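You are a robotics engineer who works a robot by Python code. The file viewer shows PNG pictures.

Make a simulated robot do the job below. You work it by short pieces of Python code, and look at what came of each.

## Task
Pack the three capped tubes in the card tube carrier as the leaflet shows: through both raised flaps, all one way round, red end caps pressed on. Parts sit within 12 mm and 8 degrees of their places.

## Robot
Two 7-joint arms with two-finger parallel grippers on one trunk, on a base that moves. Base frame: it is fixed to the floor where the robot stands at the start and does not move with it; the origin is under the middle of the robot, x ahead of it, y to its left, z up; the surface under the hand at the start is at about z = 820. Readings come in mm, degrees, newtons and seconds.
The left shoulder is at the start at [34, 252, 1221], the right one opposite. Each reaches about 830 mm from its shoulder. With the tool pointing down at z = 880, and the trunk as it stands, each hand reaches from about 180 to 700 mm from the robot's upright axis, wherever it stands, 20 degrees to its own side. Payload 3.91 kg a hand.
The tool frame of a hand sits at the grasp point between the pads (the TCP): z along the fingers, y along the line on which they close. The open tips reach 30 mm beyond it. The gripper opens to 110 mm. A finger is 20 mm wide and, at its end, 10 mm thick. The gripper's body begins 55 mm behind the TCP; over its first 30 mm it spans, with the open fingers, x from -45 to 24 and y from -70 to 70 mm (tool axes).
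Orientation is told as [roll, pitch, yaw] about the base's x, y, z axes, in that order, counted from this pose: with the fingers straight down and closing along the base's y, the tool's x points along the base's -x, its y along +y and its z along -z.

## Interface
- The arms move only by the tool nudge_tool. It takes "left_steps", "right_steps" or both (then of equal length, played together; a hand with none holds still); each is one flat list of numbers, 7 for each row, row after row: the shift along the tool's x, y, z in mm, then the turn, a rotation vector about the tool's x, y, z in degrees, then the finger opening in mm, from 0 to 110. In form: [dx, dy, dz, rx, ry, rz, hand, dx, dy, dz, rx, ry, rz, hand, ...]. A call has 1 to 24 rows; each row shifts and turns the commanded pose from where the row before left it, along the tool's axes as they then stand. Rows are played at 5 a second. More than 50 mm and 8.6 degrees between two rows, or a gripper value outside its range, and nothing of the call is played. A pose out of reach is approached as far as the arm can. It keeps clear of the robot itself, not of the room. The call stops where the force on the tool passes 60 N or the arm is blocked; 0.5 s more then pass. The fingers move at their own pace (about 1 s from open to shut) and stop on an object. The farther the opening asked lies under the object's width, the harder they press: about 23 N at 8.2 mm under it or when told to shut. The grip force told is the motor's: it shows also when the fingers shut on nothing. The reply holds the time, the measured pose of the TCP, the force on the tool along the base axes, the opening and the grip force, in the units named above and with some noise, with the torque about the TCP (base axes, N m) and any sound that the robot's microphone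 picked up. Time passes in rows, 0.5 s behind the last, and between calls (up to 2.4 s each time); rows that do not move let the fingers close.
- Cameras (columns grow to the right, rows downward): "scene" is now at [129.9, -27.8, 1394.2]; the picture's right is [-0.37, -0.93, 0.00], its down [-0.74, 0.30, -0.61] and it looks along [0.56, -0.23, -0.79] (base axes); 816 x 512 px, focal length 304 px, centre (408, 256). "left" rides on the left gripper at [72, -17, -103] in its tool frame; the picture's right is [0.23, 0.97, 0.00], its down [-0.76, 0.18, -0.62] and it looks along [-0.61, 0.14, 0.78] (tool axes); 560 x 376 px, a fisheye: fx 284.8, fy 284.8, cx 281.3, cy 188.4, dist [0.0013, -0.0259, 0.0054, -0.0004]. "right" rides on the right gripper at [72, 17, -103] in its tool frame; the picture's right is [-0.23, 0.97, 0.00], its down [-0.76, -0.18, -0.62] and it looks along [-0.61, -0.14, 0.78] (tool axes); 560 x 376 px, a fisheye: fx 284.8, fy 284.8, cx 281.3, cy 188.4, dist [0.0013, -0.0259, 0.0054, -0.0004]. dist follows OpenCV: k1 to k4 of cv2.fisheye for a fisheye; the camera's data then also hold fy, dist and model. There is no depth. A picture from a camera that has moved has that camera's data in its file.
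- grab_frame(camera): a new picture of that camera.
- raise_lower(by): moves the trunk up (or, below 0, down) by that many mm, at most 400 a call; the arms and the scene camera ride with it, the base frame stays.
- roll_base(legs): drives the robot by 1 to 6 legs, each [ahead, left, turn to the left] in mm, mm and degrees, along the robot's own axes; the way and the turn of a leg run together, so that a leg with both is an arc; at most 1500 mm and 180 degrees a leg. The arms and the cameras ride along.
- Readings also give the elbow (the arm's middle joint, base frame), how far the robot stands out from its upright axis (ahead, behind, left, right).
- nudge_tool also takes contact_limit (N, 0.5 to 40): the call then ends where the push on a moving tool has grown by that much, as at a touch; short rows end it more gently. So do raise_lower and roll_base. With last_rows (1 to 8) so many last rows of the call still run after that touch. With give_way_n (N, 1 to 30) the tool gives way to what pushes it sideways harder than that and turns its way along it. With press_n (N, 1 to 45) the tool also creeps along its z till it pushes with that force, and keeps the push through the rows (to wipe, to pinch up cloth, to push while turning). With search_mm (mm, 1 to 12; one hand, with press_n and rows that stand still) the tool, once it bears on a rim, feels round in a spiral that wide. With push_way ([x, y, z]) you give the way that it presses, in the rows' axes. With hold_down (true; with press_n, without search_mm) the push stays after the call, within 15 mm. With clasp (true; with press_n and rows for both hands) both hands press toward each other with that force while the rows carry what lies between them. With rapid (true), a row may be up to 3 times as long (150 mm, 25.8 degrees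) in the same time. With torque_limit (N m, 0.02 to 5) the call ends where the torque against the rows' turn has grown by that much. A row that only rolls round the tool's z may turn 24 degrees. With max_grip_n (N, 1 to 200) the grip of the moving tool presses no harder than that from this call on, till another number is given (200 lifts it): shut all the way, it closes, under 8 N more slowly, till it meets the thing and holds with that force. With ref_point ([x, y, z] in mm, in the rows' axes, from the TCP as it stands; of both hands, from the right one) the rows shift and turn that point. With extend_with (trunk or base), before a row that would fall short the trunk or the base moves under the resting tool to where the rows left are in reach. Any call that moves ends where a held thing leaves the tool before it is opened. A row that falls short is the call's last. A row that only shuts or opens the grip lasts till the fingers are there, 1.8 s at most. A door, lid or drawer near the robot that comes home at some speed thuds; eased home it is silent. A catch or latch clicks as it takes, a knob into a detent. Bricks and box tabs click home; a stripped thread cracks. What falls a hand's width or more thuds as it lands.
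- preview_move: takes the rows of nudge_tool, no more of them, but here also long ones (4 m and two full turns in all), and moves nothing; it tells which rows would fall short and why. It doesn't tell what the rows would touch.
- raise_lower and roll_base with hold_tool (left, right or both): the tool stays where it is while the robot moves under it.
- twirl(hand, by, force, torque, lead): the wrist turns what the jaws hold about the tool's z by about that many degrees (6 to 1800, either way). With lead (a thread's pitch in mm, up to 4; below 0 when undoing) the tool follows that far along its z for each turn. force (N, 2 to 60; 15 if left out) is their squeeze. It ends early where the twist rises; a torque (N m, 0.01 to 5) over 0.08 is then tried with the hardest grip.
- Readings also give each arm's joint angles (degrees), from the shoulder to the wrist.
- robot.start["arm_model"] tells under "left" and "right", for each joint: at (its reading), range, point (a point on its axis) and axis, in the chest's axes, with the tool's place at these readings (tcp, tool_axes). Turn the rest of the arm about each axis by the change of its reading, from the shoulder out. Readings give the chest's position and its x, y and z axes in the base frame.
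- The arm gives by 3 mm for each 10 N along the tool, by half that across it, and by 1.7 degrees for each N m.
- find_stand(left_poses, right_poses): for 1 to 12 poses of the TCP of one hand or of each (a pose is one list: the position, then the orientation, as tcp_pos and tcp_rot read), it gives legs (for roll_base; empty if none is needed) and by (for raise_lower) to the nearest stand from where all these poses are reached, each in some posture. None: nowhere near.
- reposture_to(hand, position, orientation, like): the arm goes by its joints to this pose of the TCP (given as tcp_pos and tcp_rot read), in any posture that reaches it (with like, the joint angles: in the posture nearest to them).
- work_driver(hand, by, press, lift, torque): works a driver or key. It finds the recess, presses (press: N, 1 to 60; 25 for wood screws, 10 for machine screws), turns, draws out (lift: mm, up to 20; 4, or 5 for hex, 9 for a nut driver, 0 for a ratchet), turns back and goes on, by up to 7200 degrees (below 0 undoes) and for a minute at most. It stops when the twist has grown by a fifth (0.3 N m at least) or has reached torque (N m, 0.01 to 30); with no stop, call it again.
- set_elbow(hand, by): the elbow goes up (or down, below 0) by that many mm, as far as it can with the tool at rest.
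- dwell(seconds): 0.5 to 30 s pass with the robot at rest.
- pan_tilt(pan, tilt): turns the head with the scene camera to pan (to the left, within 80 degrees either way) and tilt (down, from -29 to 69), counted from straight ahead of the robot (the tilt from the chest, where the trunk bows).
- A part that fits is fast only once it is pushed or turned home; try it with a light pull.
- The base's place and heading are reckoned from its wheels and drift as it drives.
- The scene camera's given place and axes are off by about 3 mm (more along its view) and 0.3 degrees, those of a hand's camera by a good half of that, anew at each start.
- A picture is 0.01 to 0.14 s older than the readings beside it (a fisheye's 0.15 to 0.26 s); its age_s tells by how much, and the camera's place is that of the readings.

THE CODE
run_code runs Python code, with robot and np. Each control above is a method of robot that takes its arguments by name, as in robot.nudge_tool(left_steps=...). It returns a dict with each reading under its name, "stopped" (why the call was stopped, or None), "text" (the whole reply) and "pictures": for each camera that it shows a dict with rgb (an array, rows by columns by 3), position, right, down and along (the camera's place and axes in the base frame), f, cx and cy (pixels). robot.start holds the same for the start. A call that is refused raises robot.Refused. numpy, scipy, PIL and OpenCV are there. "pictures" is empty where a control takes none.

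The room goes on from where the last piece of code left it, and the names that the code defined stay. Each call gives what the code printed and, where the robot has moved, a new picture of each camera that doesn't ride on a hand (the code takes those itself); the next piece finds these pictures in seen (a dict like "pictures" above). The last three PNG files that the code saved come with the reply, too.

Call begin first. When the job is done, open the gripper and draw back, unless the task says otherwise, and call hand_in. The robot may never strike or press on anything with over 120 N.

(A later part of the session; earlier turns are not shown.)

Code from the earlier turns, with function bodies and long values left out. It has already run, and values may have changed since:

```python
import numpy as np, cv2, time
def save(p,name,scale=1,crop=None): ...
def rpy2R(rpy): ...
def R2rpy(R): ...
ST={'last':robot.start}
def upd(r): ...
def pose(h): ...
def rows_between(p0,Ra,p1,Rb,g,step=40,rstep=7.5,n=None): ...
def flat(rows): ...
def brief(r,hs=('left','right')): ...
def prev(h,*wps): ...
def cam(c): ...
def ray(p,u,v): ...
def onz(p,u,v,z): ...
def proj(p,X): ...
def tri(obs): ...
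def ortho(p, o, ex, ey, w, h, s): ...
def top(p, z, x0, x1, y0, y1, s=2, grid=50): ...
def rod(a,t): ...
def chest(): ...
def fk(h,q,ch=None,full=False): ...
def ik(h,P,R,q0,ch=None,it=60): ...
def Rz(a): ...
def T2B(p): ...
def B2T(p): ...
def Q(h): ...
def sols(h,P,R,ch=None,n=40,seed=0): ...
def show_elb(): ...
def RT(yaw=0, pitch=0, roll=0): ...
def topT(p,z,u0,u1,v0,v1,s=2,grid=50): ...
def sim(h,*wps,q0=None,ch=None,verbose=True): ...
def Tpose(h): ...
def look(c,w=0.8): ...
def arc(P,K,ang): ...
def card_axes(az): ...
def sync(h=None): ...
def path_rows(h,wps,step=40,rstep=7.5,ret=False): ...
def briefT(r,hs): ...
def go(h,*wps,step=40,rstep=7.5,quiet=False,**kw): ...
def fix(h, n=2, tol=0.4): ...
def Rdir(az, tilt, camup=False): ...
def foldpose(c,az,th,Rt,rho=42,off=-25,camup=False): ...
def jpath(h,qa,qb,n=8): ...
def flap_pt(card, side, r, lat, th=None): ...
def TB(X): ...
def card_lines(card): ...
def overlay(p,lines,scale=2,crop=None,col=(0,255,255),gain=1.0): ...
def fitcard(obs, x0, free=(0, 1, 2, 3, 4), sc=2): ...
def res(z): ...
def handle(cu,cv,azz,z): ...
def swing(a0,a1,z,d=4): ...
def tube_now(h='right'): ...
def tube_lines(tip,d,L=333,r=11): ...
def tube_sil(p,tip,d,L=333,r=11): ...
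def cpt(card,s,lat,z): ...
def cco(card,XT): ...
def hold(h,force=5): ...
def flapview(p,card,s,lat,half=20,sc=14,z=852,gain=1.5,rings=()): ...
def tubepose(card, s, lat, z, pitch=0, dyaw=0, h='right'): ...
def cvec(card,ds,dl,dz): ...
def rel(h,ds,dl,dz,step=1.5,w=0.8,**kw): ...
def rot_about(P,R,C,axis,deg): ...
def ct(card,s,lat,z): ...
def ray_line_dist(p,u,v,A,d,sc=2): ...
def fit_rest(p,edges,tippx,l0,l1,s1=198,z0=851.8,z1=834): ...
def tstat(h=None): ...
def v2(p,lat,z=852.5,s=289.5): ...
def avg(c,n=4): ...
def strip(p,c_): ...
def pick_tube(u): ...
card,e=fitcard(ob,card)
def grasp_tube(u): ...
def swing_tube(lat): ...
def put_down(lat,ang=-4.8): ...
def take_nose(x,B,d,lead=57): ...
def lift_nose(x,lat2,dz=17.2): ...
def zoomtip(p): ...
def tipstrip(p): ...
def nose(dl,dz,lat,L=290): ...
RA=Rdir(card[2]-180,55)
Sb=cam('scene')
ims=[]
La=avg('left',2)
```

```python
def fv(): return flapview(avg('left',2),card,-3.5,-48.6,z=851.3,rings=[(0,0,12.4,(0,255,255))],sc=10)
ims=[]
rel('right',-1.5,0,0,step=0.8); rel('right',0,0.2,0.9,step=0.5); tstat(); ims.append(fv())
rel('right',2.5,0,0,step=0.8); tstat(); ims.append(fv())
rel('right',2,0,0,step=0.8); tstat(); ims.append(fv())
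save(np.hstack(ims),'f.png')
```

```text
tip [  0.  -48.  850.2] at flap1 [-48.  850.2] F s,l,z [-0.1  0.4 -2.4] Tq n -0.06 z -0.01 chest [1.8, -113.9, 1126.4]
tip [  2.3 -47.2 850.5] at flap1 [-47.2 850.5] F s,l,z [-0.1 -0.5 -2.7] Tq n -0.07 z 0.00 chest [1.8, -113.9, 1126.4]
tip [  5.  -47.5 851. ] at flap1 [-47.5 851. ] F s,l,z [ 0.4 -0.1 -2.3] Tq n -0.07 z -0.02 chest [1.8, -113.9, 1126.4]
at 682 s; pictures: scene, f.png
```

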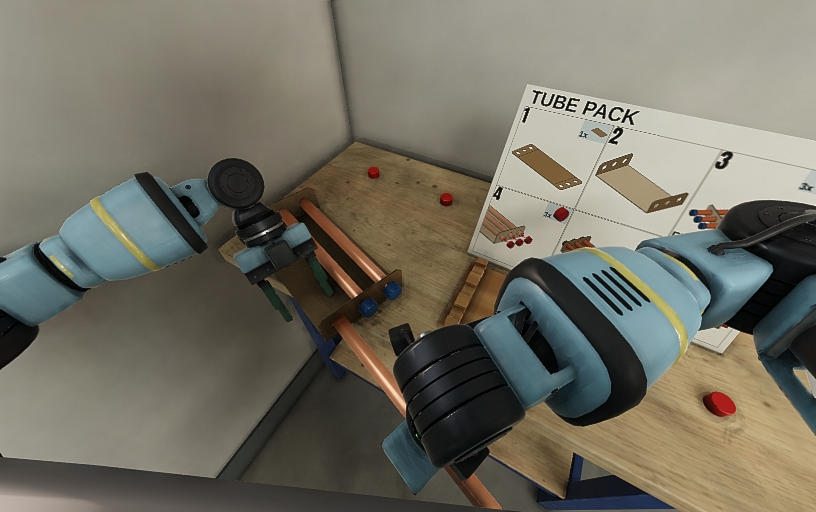

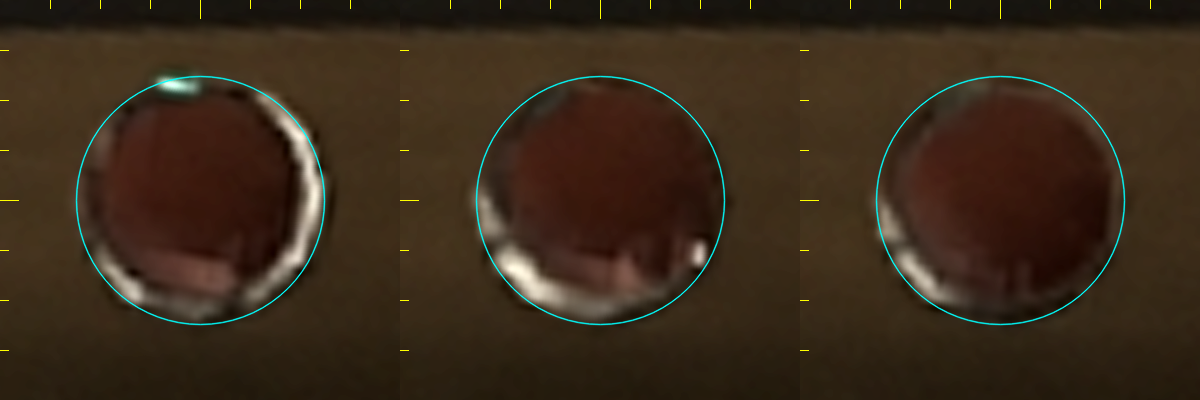

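```python
ims=[]
rel('right',3,-0.4,-0.2,step=0.8); tstat(); ims.append(fv())
rel('right',4,0,0,step=1); tstat(); ims.append(fv())
rel('right',6,0,0,step=1.2,contact_limit=2); tstat(); ims.append(fv())
save(np.hstack(ims),'f.png'); save(overlay(cam('left'),card_lines(card),gain=1.3),'l.png')
```

```text
tip [  8.  -47.9 849.8] at flap1 [-47.9 849.8] F s,l,z [-0.8 -0.4 -2.5] Tq n -0.04 z 0.05 chest [1.8, -113.9, 1126.4]
tip [ 12.  -47.5 850.6] at flap1 [-47.5 850.6] F s,l,z [-0.6 -0.1 -2. ] Tq n -0.04 z 0.02 chest [1.8, -113.9, 1126.4]
tip [ 19.9 -48.2 850.8] at flap1 [-48.2 850.8] F s,l,z [-0.1  0.6 -2.2] Tq n -0.09 z 0.02 chest [1.8, -113.9, 1126.4]
at 688 s; pictures: scene, f.png, l.png
```

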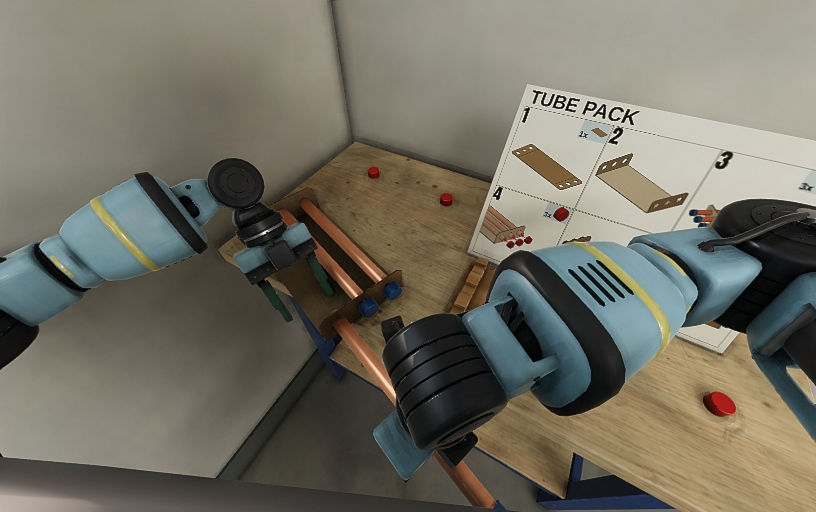

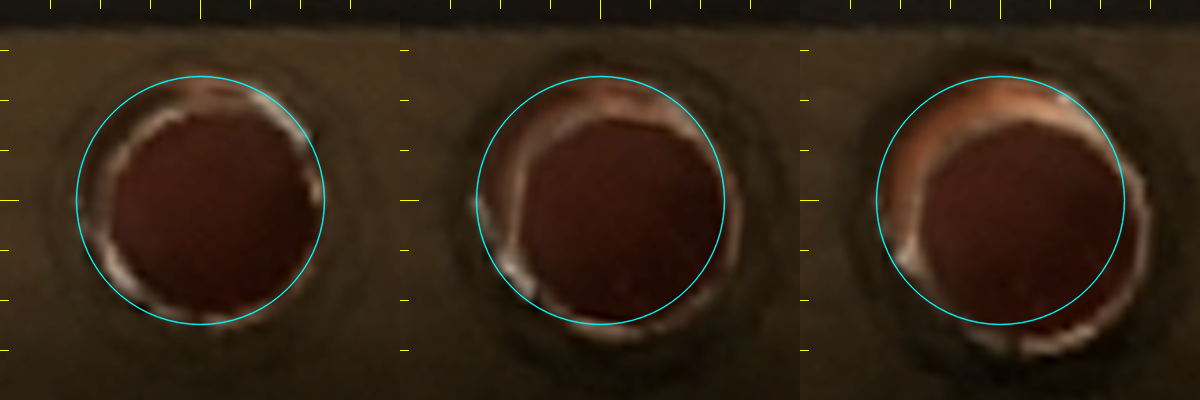

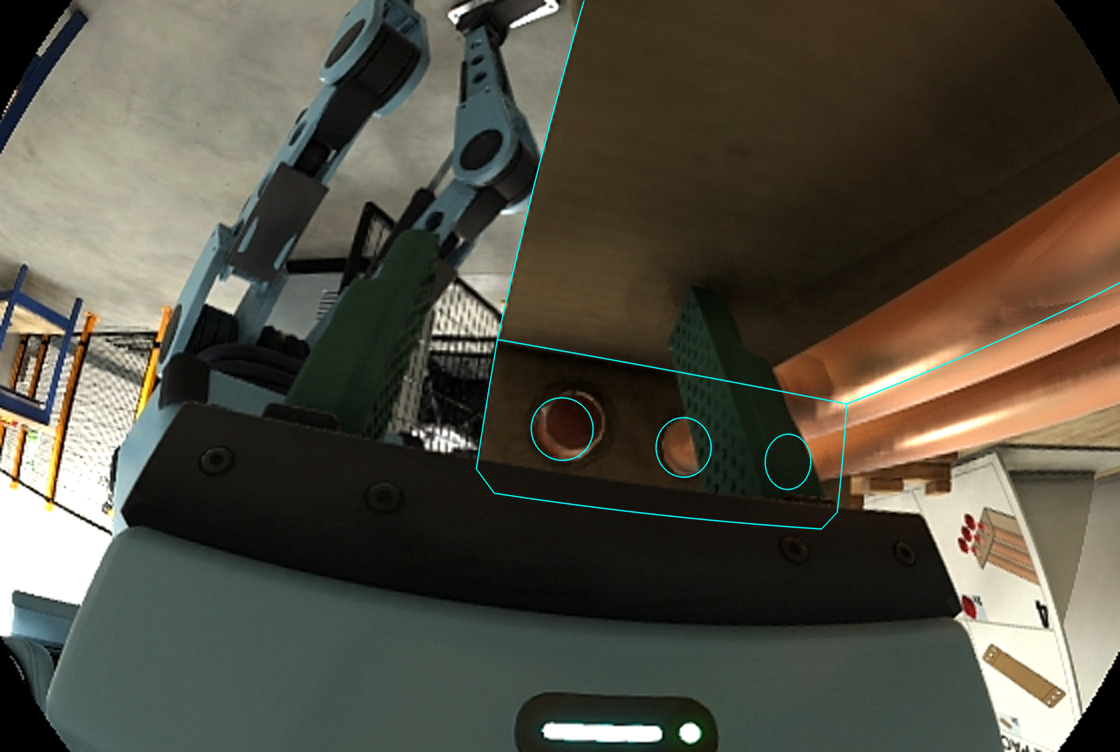

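```python
r=rel('right',30,0,0,step=2.5,contact_limit=3); tstat(); a=overlay(cam('left'),card_lines(card),gain=1.3,scale=1.5)
if not r['stopped']:
    r=rel('right',45,0,0,step=2.5,contact_limit=3); tstat()
save(np.hstack([a,overlay(cam('left'),card_lines(card),gain=1.3,scale=1.5)]),'l.png')
```

```text
tip [ 48.2 -48.3 851. ] at flap1 [-48.3 851. ] F s,l,z [ 0.3 -0.8 -1.7] Tq n -0.13 z 0.01 chest [1.8, -113.9, 1126.4]
tip [ 93.1 -50.4 850.4] at flap1 [-50.3 850.4] F s,l,z [-0.6  0.3 -1.7] Tq n -0.08 z -0.03 chest [1.8, -113.9, 1126.4]
at 696 s; pictures: scene, l.png
```

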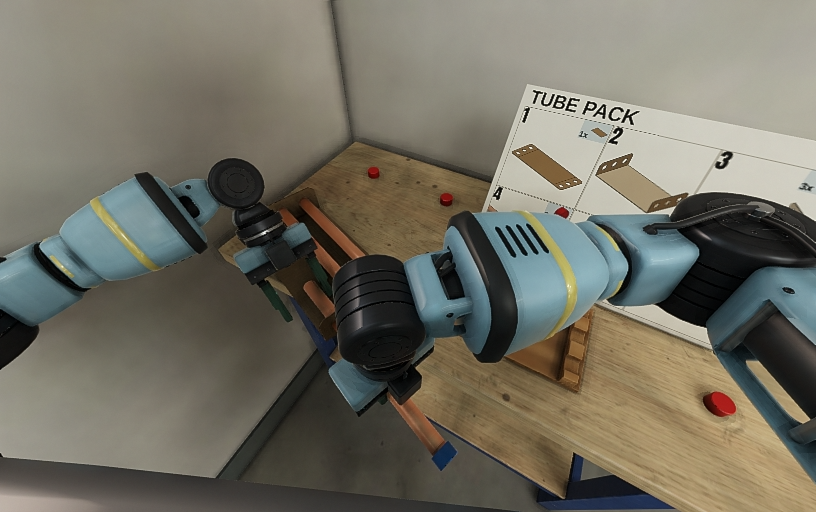

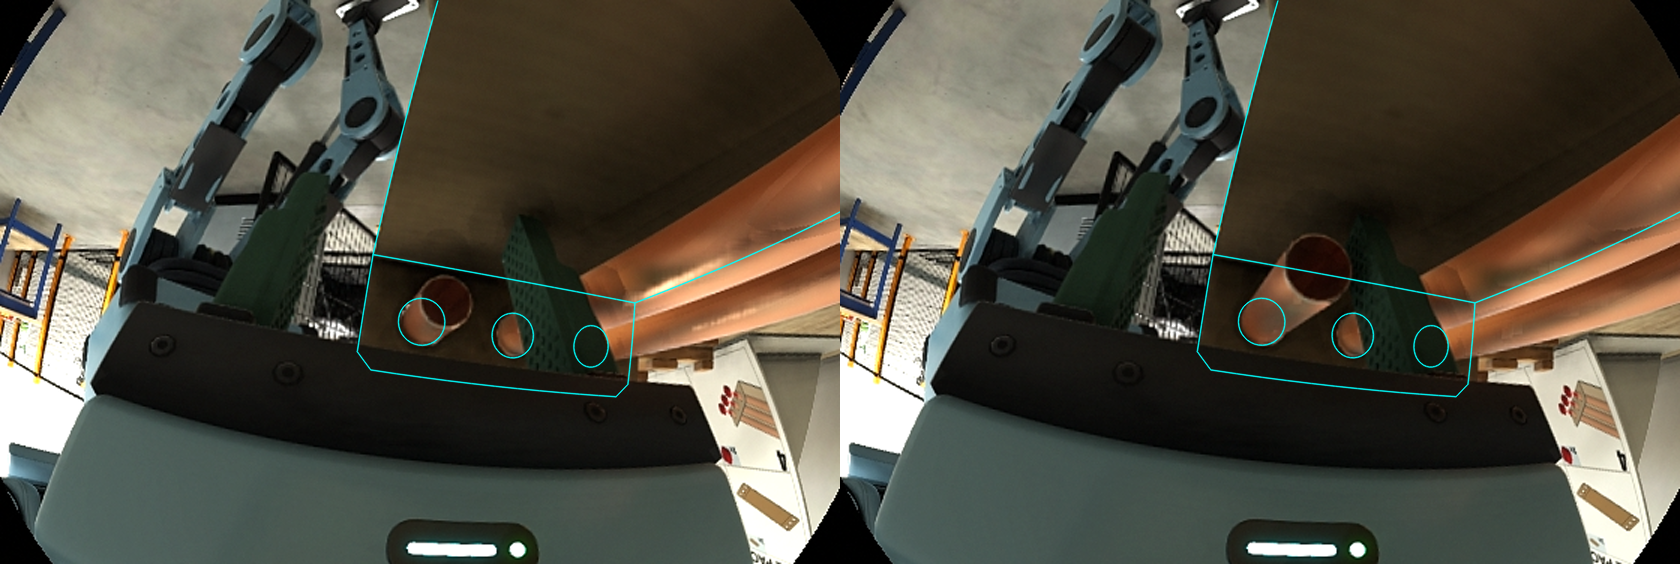

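```python
r=rel('right',55,0.5,0,step=2.5,contact_limit=3); tstat(); a=overlay(cam('left'),card_lines(card),gain=1.3,scale=1.5)
if not r['stopped']:
    r=rel('right',46,0,0,step=2.5,contact_limit=3); tstat()
save(np.hstack([a,overlay(cam('left'),card_lines(card),gain=1.3,scale=1.5)]),'l.png'); briefT(ST['last'],('left','right'))
```

```text
tip [148.4 -50.1 850.3] at flap1 [-50.  850.3] F s,l,z [ 0.6 -0.6 -2.6] Tq n -0.08 z 0.02 chest [1.8, -113.9, 1126.4]
tip [194.4 -48.3 850.8] at flap1 [-48.1 850.8] F s,l,z [-0.1  0.8 -2.1] Tq n -0.05 z 0.02 chest [1.8, -113.9, 1126.4]
t=707.3 stopped=None
 left T pos [341.6 260.8 852.6] rot [   0.6  -35.2 -110.6] F(T) [-0.7  0.1  3.8] Tq [-0.14, -0.09, 0.03] w 66.0 gf 0.2 elbow [  74.8  427.8 1006.9]
 right T pos [318.7 148.8 866.8] rot [   0.2    0.  -110.1] F(T) [ 0.7 -0.3 -2.1] Tq [-0.04, 0.03, 0.02] w 21.1 gf 23.4 elbow [ 434.6 -138.1 1067.8]
at 707 s; pictures: scene, l.png
```

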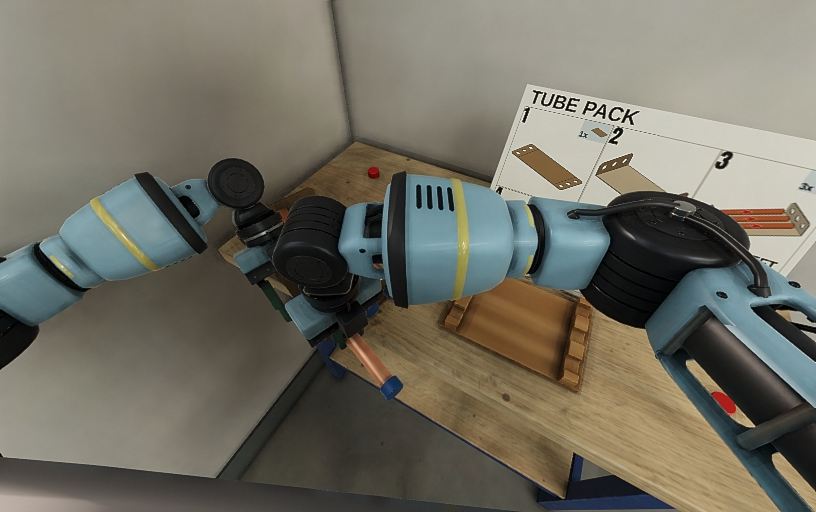

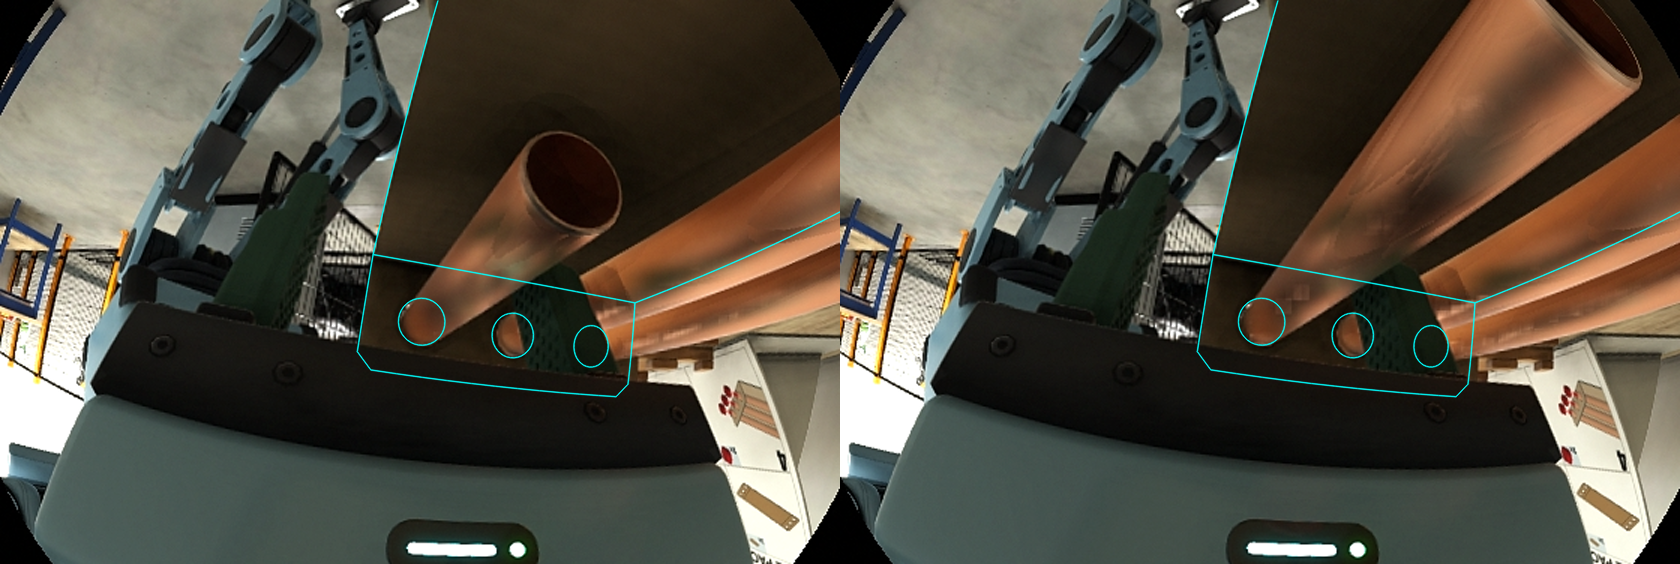

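```python
nB=cvec(card,0,1,0)
put_down(-48.5,-5)
upd(robot.dwell(seconds=.6))
save(overlay(cam('left'),card_lines(card),gain=1.3),'l.png')
```

```text
tip [194.5 -47.4 833.8] at flap1 [-47.6 849.5] F s,l,z [ 1.1  0.3 -2. ] Tq n -0.10 z 0.01 chest [1.2, -112.3, 1127.7]
tip [194.3 -47.5 831.9] at flap1 [-47.6 849.2] F s,l,z [ 0.1 -0.4  0.4] Tq n -0.04 z -0.03 chest [1.1, -112.3, 1127.7]
t=716.6 stopped=None
 right T pos [378.3 -28.4 969.4] rot [  -0.1    0.2 -110. ] F(T) [0.4 0.1 0.1] Tq [0.0, 0.0, 0.0] w 30.0 gf 0.1 elbow [ 499.9 -310.8 1121.7]
at 717 s; pictures: scene, l.png
```

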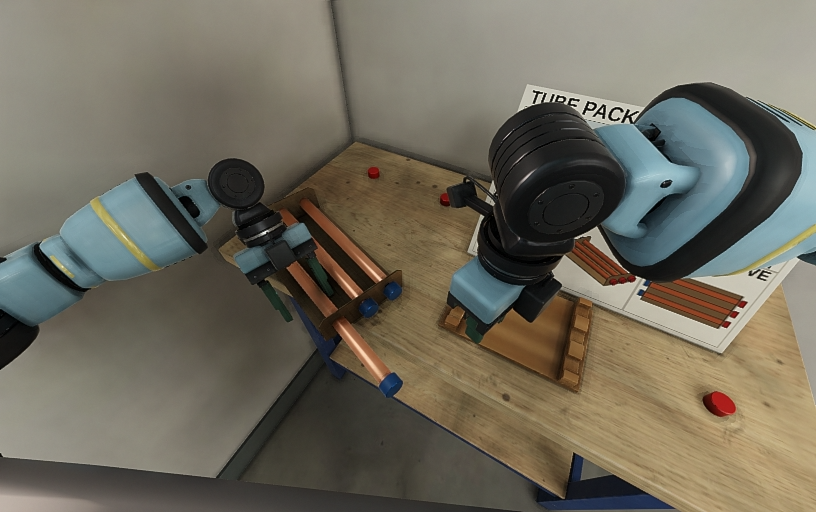

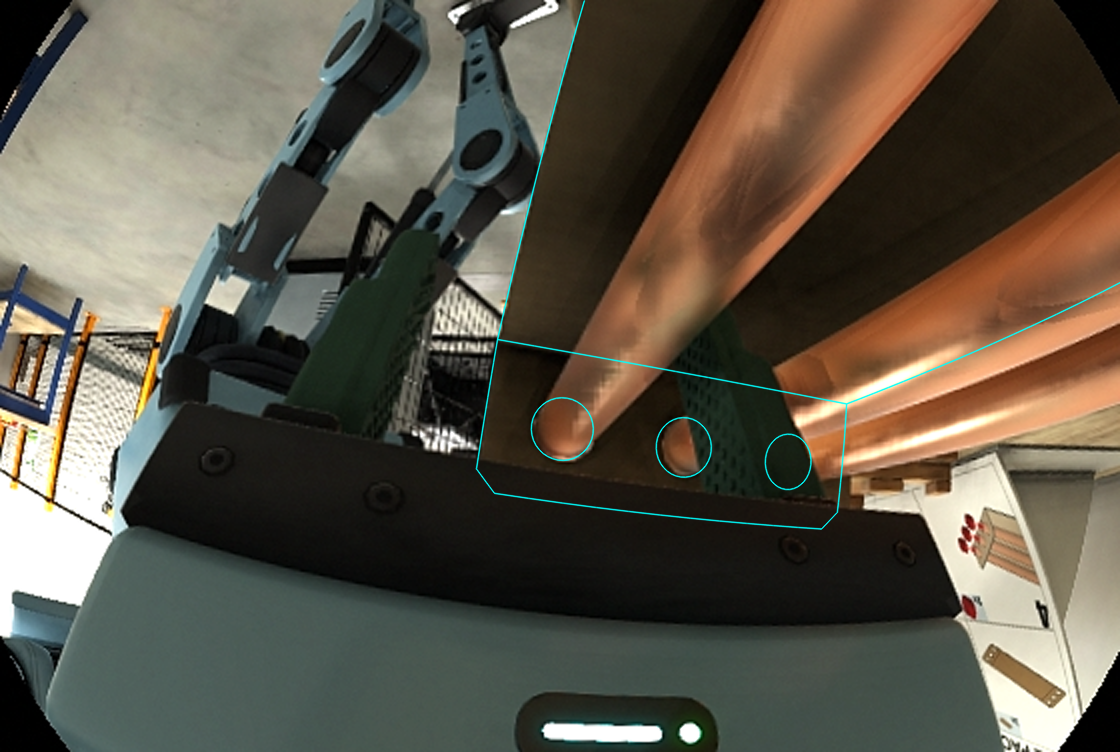

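```python
sync('left'); rel('left',0,0,14,step=1.2); upd(robot.dwell(seconds=.6)); sync('left'); briefT(ST['last'],('left',))
RB=Rdir(card[2],75)
W=[(cpt(card,90,-66,945),RA),(cpt(card,130,-55,950),RT(-60)),(cpt(card,150,-49,945),RT(20,-5)),(cpt(card,150,-48.5,925),RB,32)]
sim('left',*W,(cpt(card,137,-48.5,856),RB),(cpt(card,260,-48.5,870),RB))
save(overlay(cam('left'),card_lines(card),gain=1.3),'l.png')
```

```text
t=721.2 stopped=None
 left T pos [340.1 260.7 864.6] rot [   0.3  -35.  -110.6] F(T) [ 0.  -0.5  0.4] Tq [0.0, 0.01, 0.02] w 66.0 gf 0.0 elbow [  79.6  431.9 1011.2]
ok [  97.7   47.   -63.2   94.6  112.3 -100.6  -84.2] elbow [  84.1  435.4 1043.6] wrist [ 379.4  365.8 1100.6] elbow vmax 435
ok [ 108.3   46.5  -72.9  105.1   85.7 -101.1  -26.9] elbow [  96.7  437.2 1083. ] wrist [ 365.9  297.2 1140. ] elbow vmax 443
ok [105.8  47.5 -70.5 104.9  80.2 -98.7  50.5] elbow [  89.7  439.1 1074.1] wrist [ 362.8  308.4 1134.3] elbow vmax 439
ok [ 103.5   44.4  -72.6  108.6   67.2 -104.   104.6] elbow [ 104.   430.3 1060.5] wrist [ 361.9  267.6 1108.5] elbow vmax 439
ok [ 97.1  43.8 -76.6 108.8  60.6 -97.9 107.1] elbow [  99.6  424.7 1029.8] wrist [ 357.4  255.4 1039.5] elbow vmax 428
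ok [101.   45.3 -74.9  87.9  62.7 -91.   86.2] elbow [  97.1  431.1 1049.2] wrist [ 399.8  370.8 1053.5] elbow vmax 432
at 721 s; pictures: scene, l.png
```

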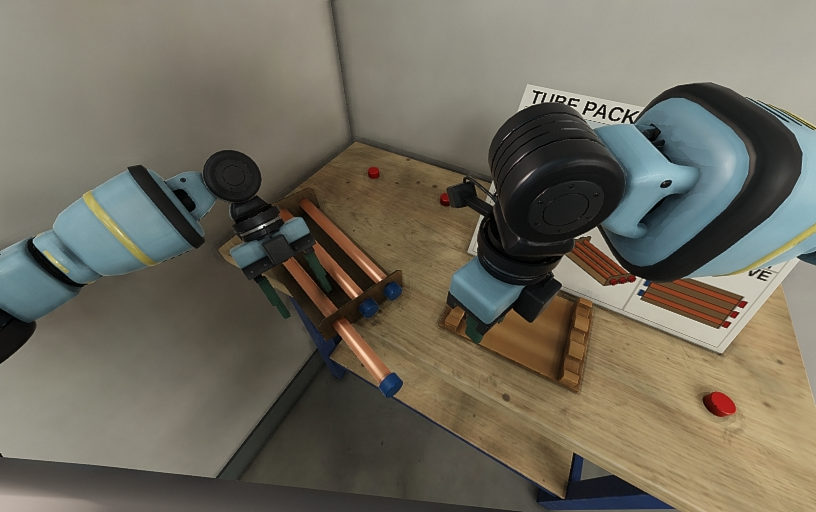

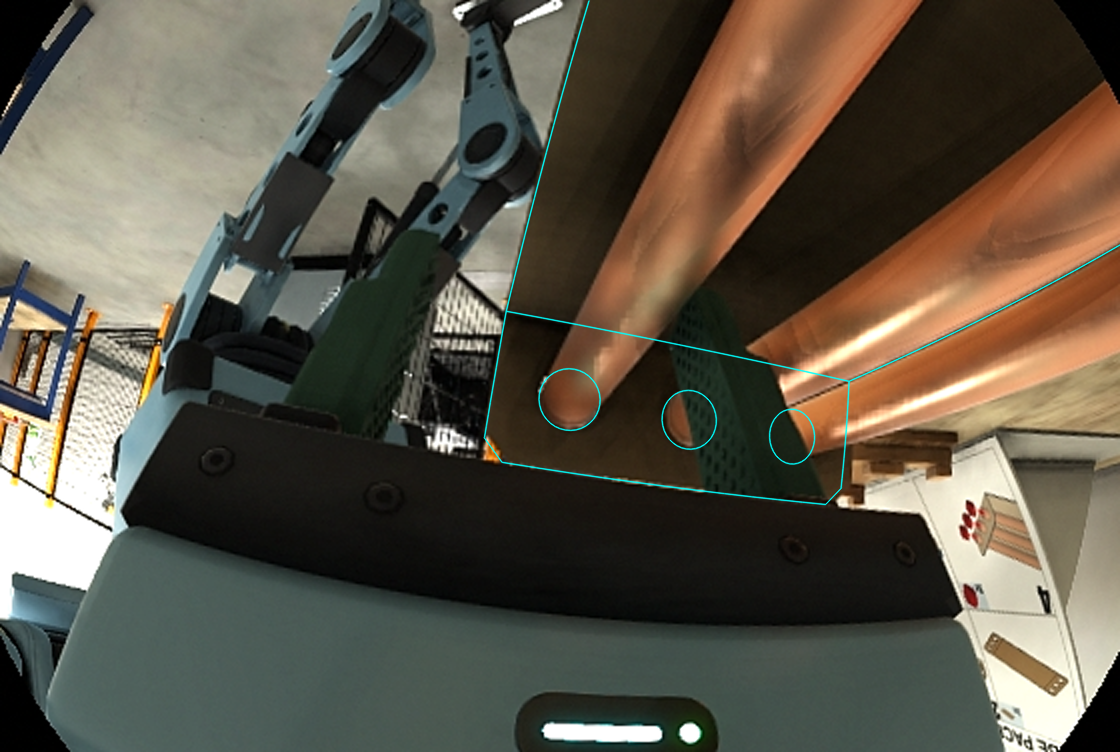

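```python
go('left',(cpt(card,88,-66.5,900),RA),step=4,quiet=True)
go('left',*W,step=15,rstep=6,contact_limit=None) if False else go('left',*W,step=15,rstep=6)
upd(robot.dwell(seconds=1))
La=avg('left',2); save(overlay(La,card_lines(card),gain=1.3),'l.png')
```

```text
t=731.7 stopped=None
 left T pos [381.2 314.9 923.3] rot [  0.4 -14.6  69.6] F(T) [ 0.5 -0.3 -0.5] Tq [-0.04, -0.01, 0.01] w 32.0 gf 0.2 elbow [ 106.5  430.3 1056.8]
at 733 s; pictures: scene, l.png
```

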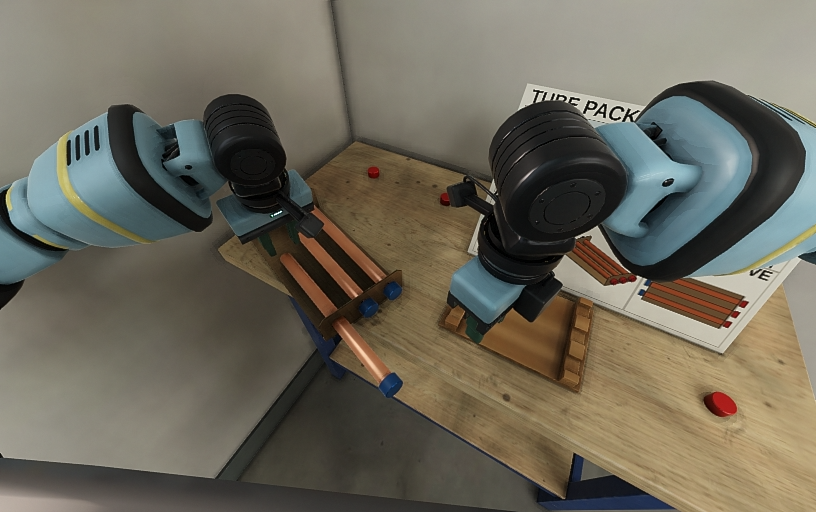

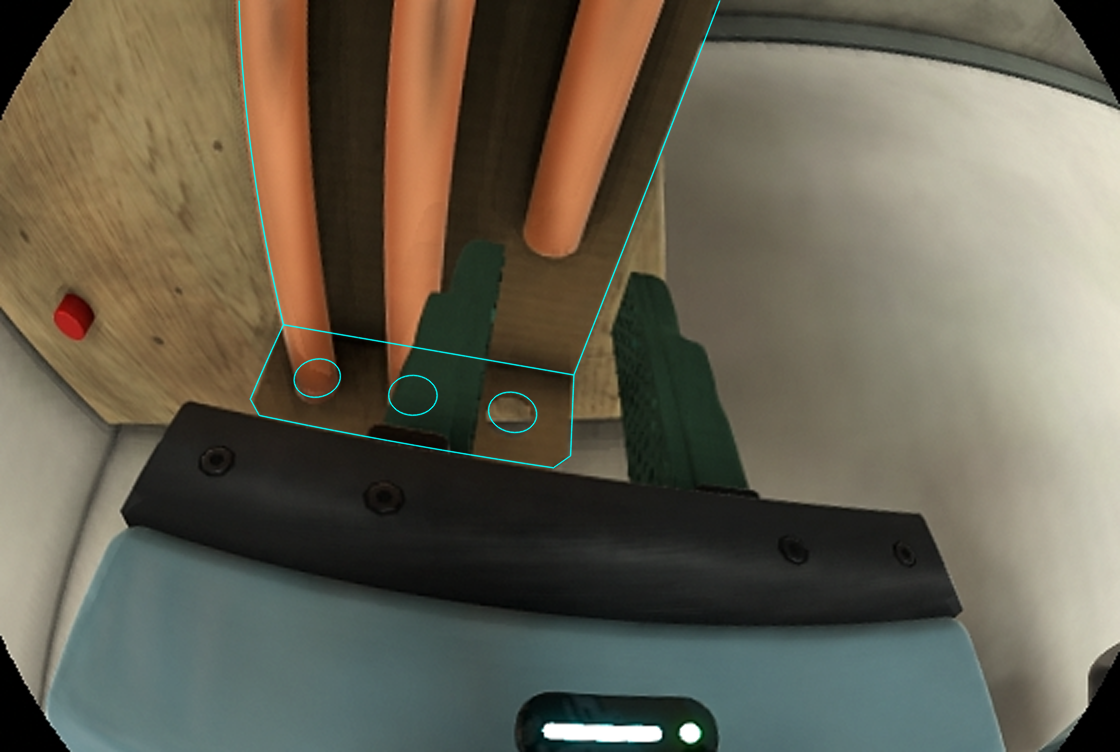

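```python
im=cv2.resize(La['rgb'],None,fx=2,fy=2,interpolation=cv2.INTER_CUBIC).astype(float)
def edges_row(im,y,x0,x1):
    r=im[y-1:y+2,x0:x1,0].mean(0); g=np.gradient(r); return (x0+int(np.argmax(g)),y),(x0+int(np.argmin(g)),y)
E=[*edges_row(im,20,545,680),*edges_row(im,190,510,625)]; print(E)
col=im[235:275,548:556,0].mean(1); tipy=235+int(np.argmin(np.gradient(col))); print(tipy)
x,e,(B,d)=fit_rest(La,E,(552,tipy),-48.5,-48.5,z0=850.8); print(x,e,B,d)
save(overlay(La,card_lines(card)+tube_sil(La,B,d),gain=1.3,scale=4,crop=(200,0,380,250)),'l.png')
```

```text
[(574, 20), (657, 20), (532, 190), (597, 190)]
256
[-48.6 -48.4 192.4] [0.2 0.1 0.  0.1 0. ] [393.6 353.5 834. ] [ 0.3  0.9 -0.1]
at 733 s; pictures: l.png
```

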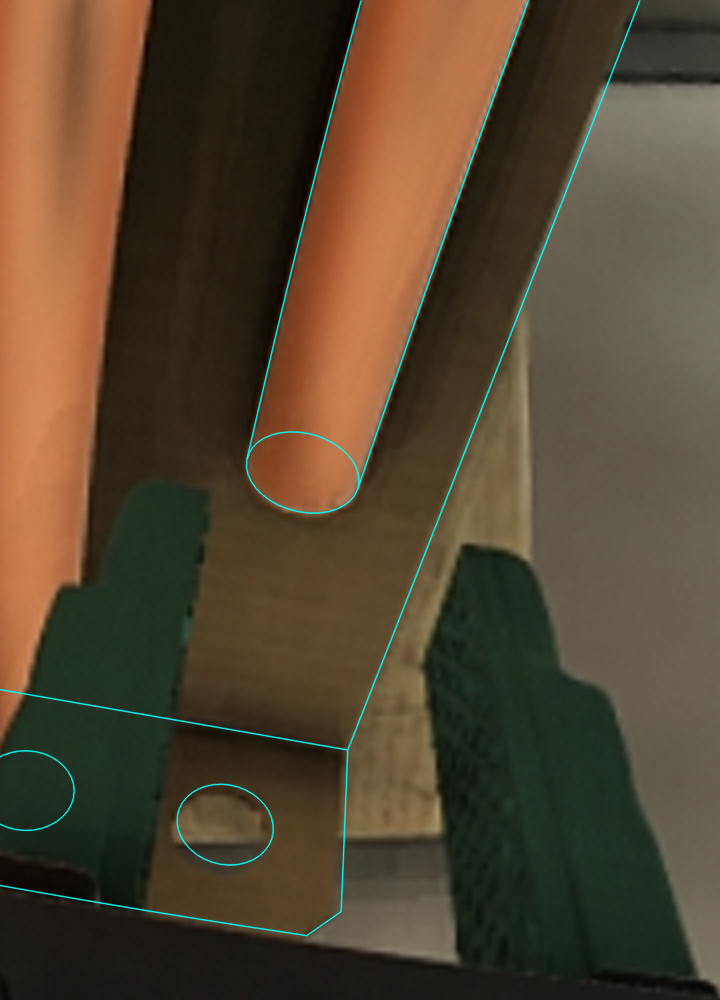

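```python
TUBE=take_nose(x,B,d); HAND='left'; print(TUBE)
```

```text
[135.8 -49.6 860.8]
[136.5 -48.8 855.6]
t=742.3 stopped=None
 left T pos [374.  301.2 855.7] rot [  0.4 -14.5  70. ] F(T) [-0.2  0.1  0.9] Tq [-0.04, 0.01, -0.02] w 20.9 gf 23.3 elbow [ 100.9  421.3 1030.5]
{'tip': array([-49.2,  -0. ,  36.5]), 'd': array([-0.9, -0. ,  0.3])}
at 742 s; pictures: scene, l0.png, l.png
```

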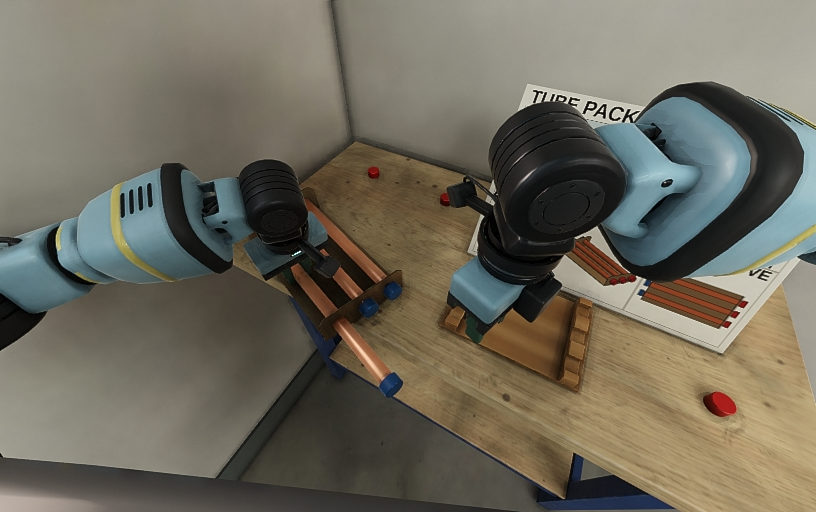

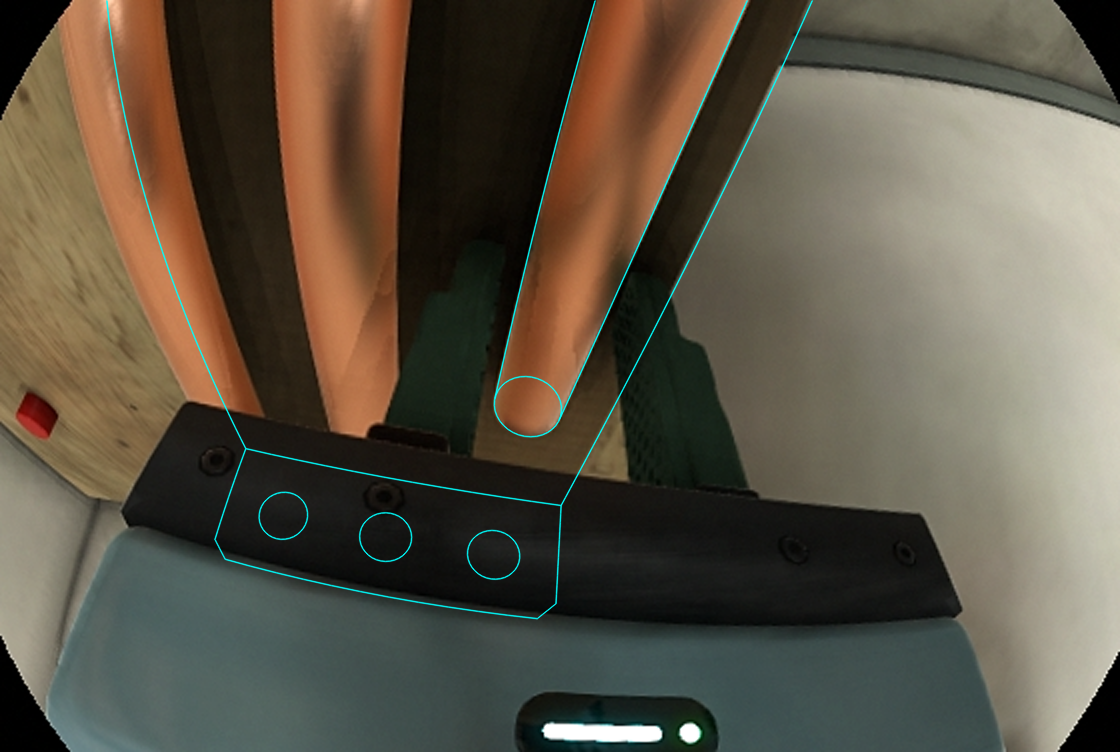

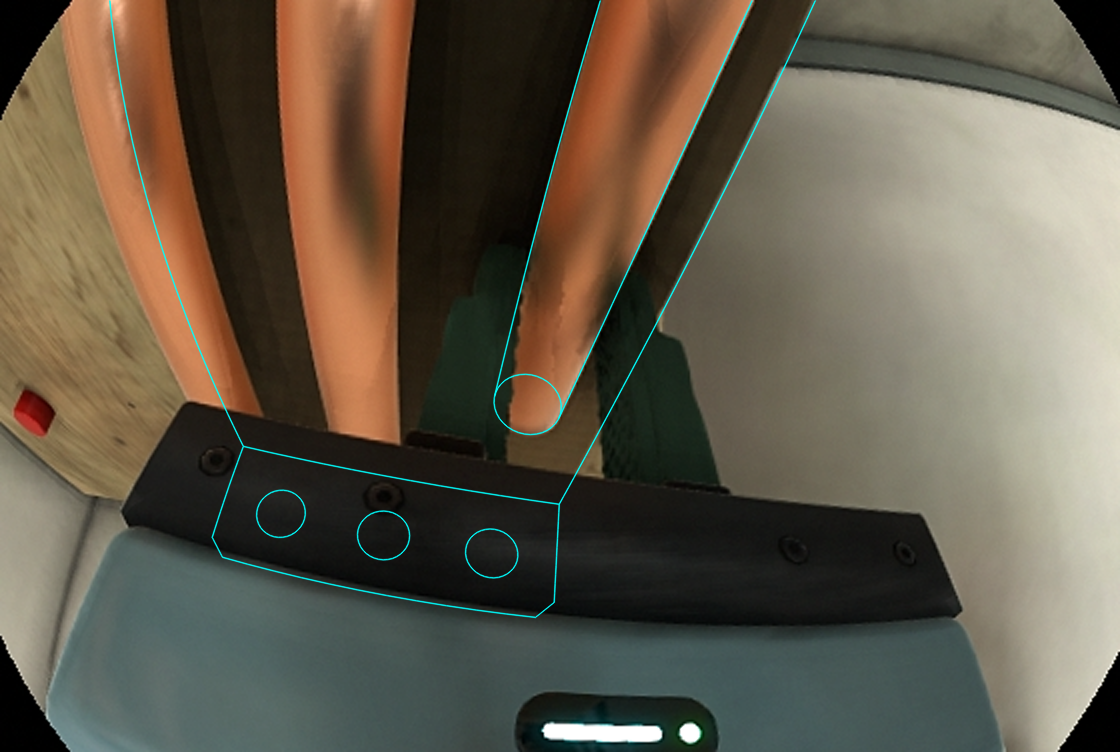

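```python
slope=lift_nose(x,-48.8,18)
r=rel('left',50,50*slope,0,step=2.5,contact_limit=3); tstat()
if not r['stopped']:
    r=rel('left',37,37*slope,0,step=2.5,contact_limit=3); tstat()
La=avg('left',2); save(overlay(La,card_lines(card),gain=1.3),'l.png'); save(zoomtip(La),'z.png')
```

```text
tip [192.7 -50.6 849.5] at flap1 [-49.1 849.4] F s,l,z [ 0.7 -0.3 -0.1] Tq n 0.01 z 0.00 chest [1.5, -113.8, 1126.3]
tip [243.3 -49.9 850.4] at flap1 [-48.8 850.7] F s,l,z [-0.4 -0.7 -1.1] Tq n -0.06 z -0.08 chest [1.4, -113.8, 1126.3]
tip [280.  -48.5 849.4] at flap1 [-47.2 849.8] F s,l,z [ 0.6 -0.1 -0.5] Tq n 0.00 z 0.00 chest [0.3, -112.5, 1127.0]
at 756 s; pictures: scene, l.png, z.png
```

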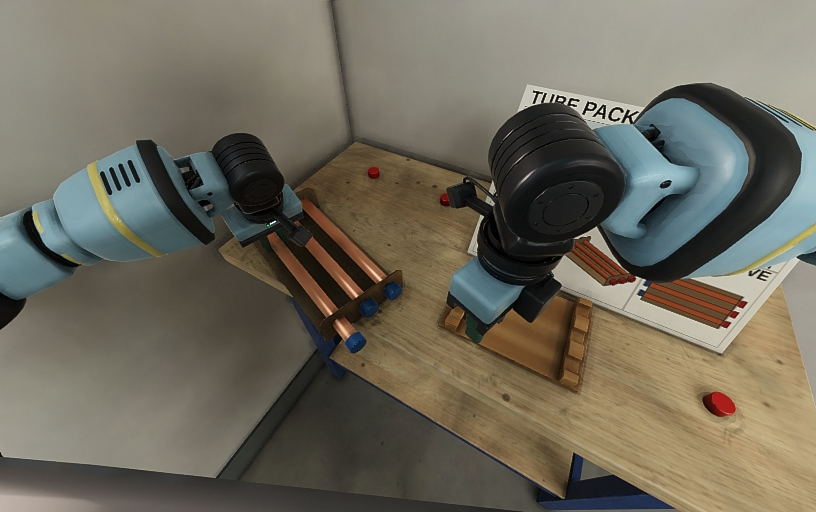

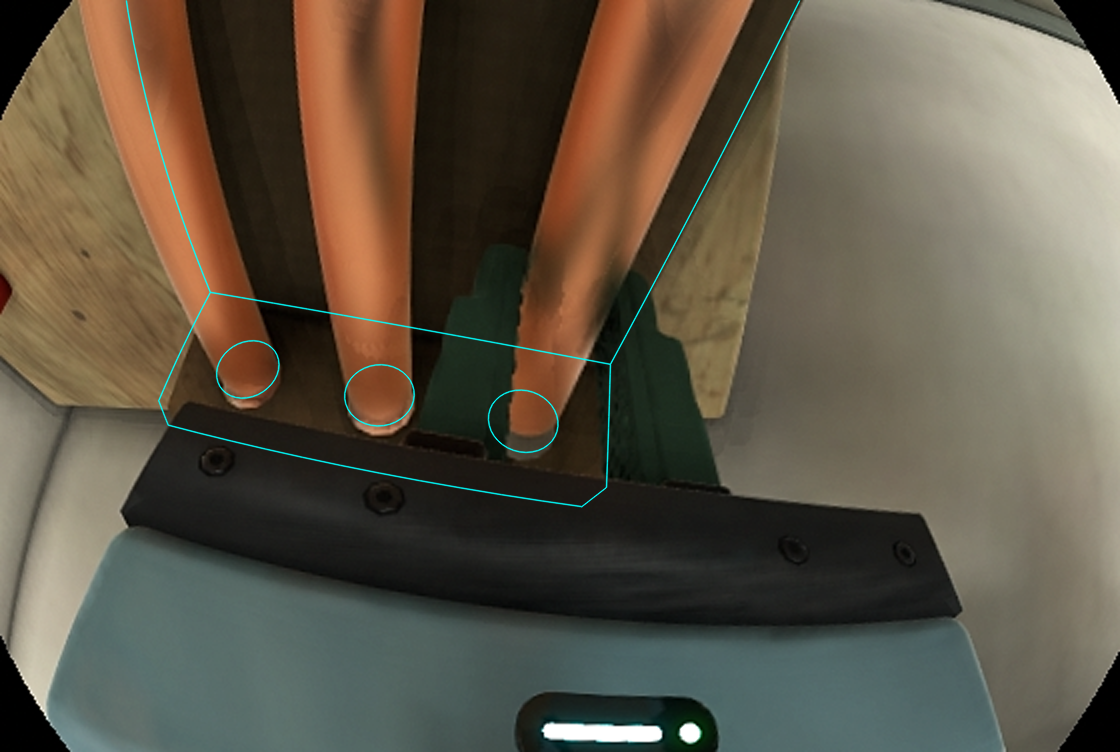

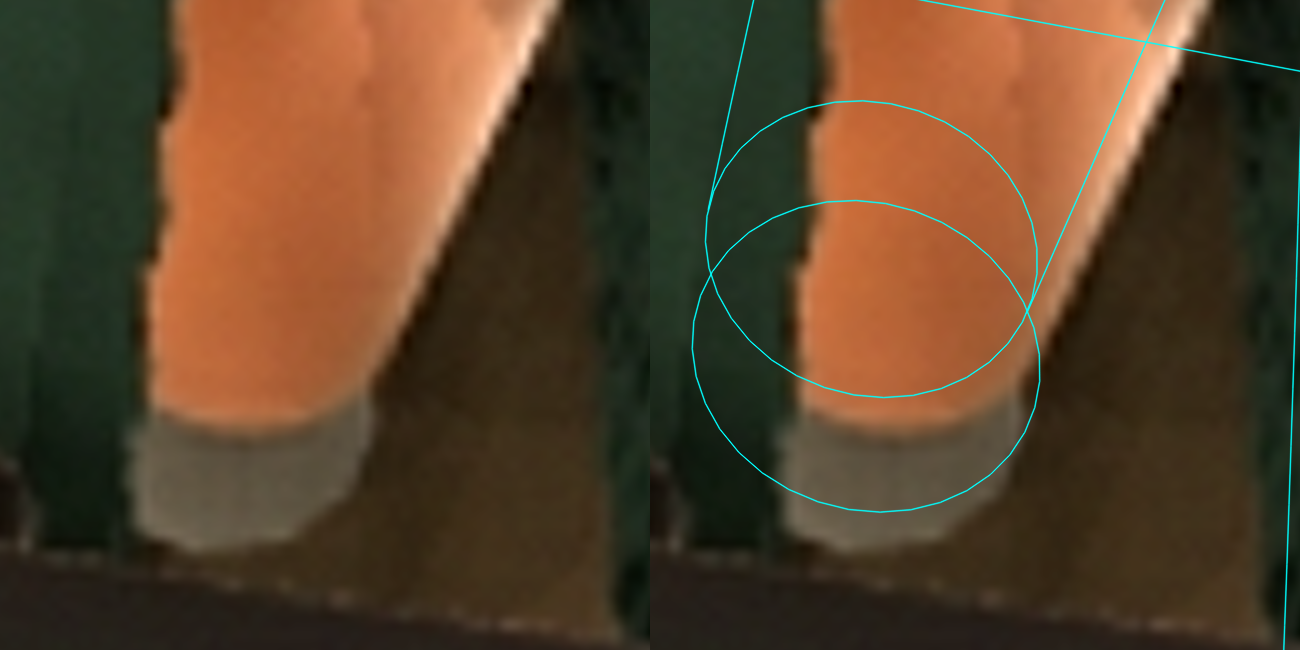

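```python
ims=[tipstrip(La)]
for k in (3.5,3):
    rel('left',k,0,0,step=1); tstat(); ims.append(tipstrip(avg('left',2)))
save(np.hstack(ims),'z.png')
```

```text
tip [282.7 -50.2 850.1] at flap1 [-48.6 851.6] F s,l,z [-0.4  0.4 -0.6] Tq n -0.09 z 0.06 chest [0.3, -112.6, 1127.0]
tip [286.5 -50.  849.4] at flap1 [-48.5 850.9] F s,l,z [-0.4 -0.  -0.8] Tq n -0.11 z 0.06 chest [0.2, -112.6, 1127.0]
at 759 s; pictures: scene, z.png
```

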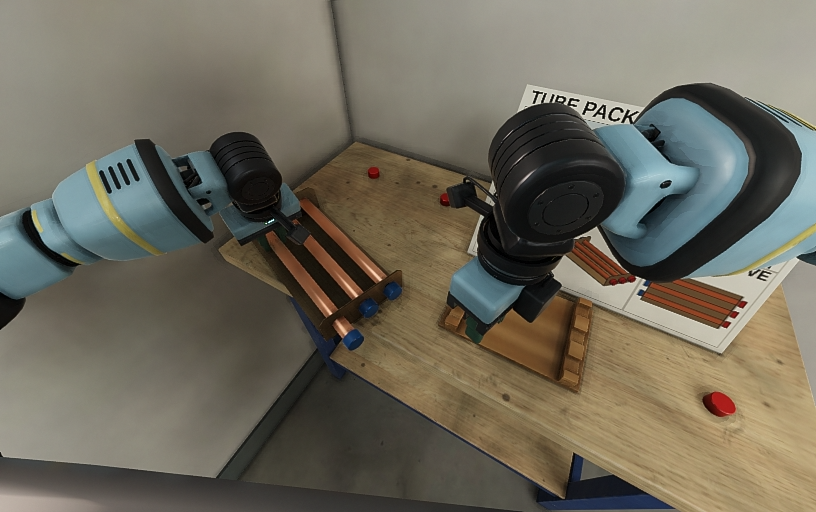

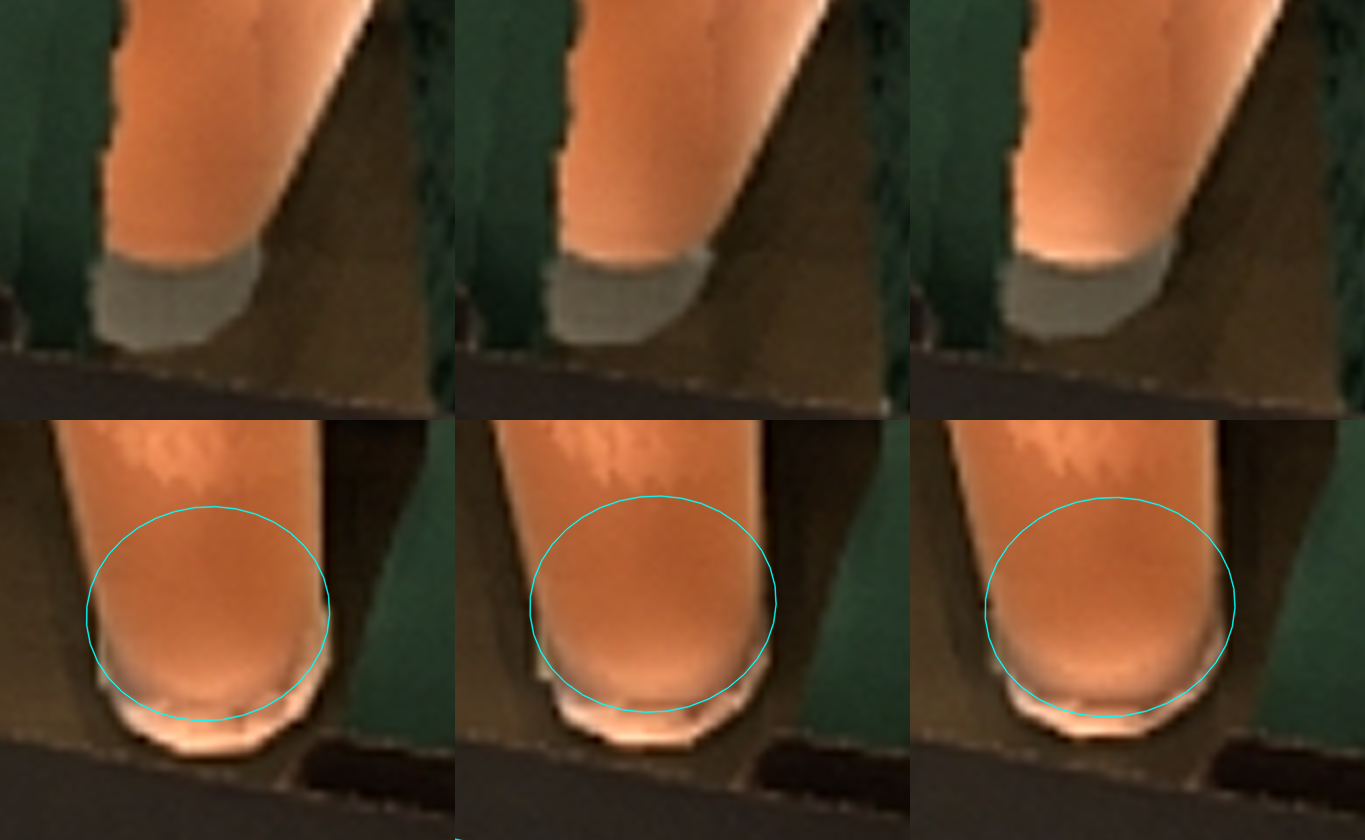

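```python
ims=[]
nose(0,1.3,-48.6); tstat(); ims.append(tipstrip(avg('left',2)))
for k in (3,2.5):
    rel('left',k,0,0,step=0.8); tstat(); ims.append(tipstrip(avg('left',2)))
save(np.hstack(ims),'z.png')
```

```text
tip [288.3 -48.9 852. ] at flap1 [-48.  850.9] F s,l,z [-0.4 -0.6 -1.9] Tq n 0.06 z 0.00 chest [0.3, -112.5, 1127.0]
tip [288.2 -48.6 850.4] at flap1 [-47.6 849.8] F s,l,z [-1.3 -0.3 -0.2] Tq n -0.09 z -0.03 chest [0.2, -112.6, 1127.0]
tip [291.8 -49.6 849.5] at flap1 [-48.2 849.4] F s,l,z [-0.4  0.1 -0.2] Tq n -0.16 z 0.03 chest [0.3, -112.6, 1127.0]
at 764 s; pictures: scene, z.png
```

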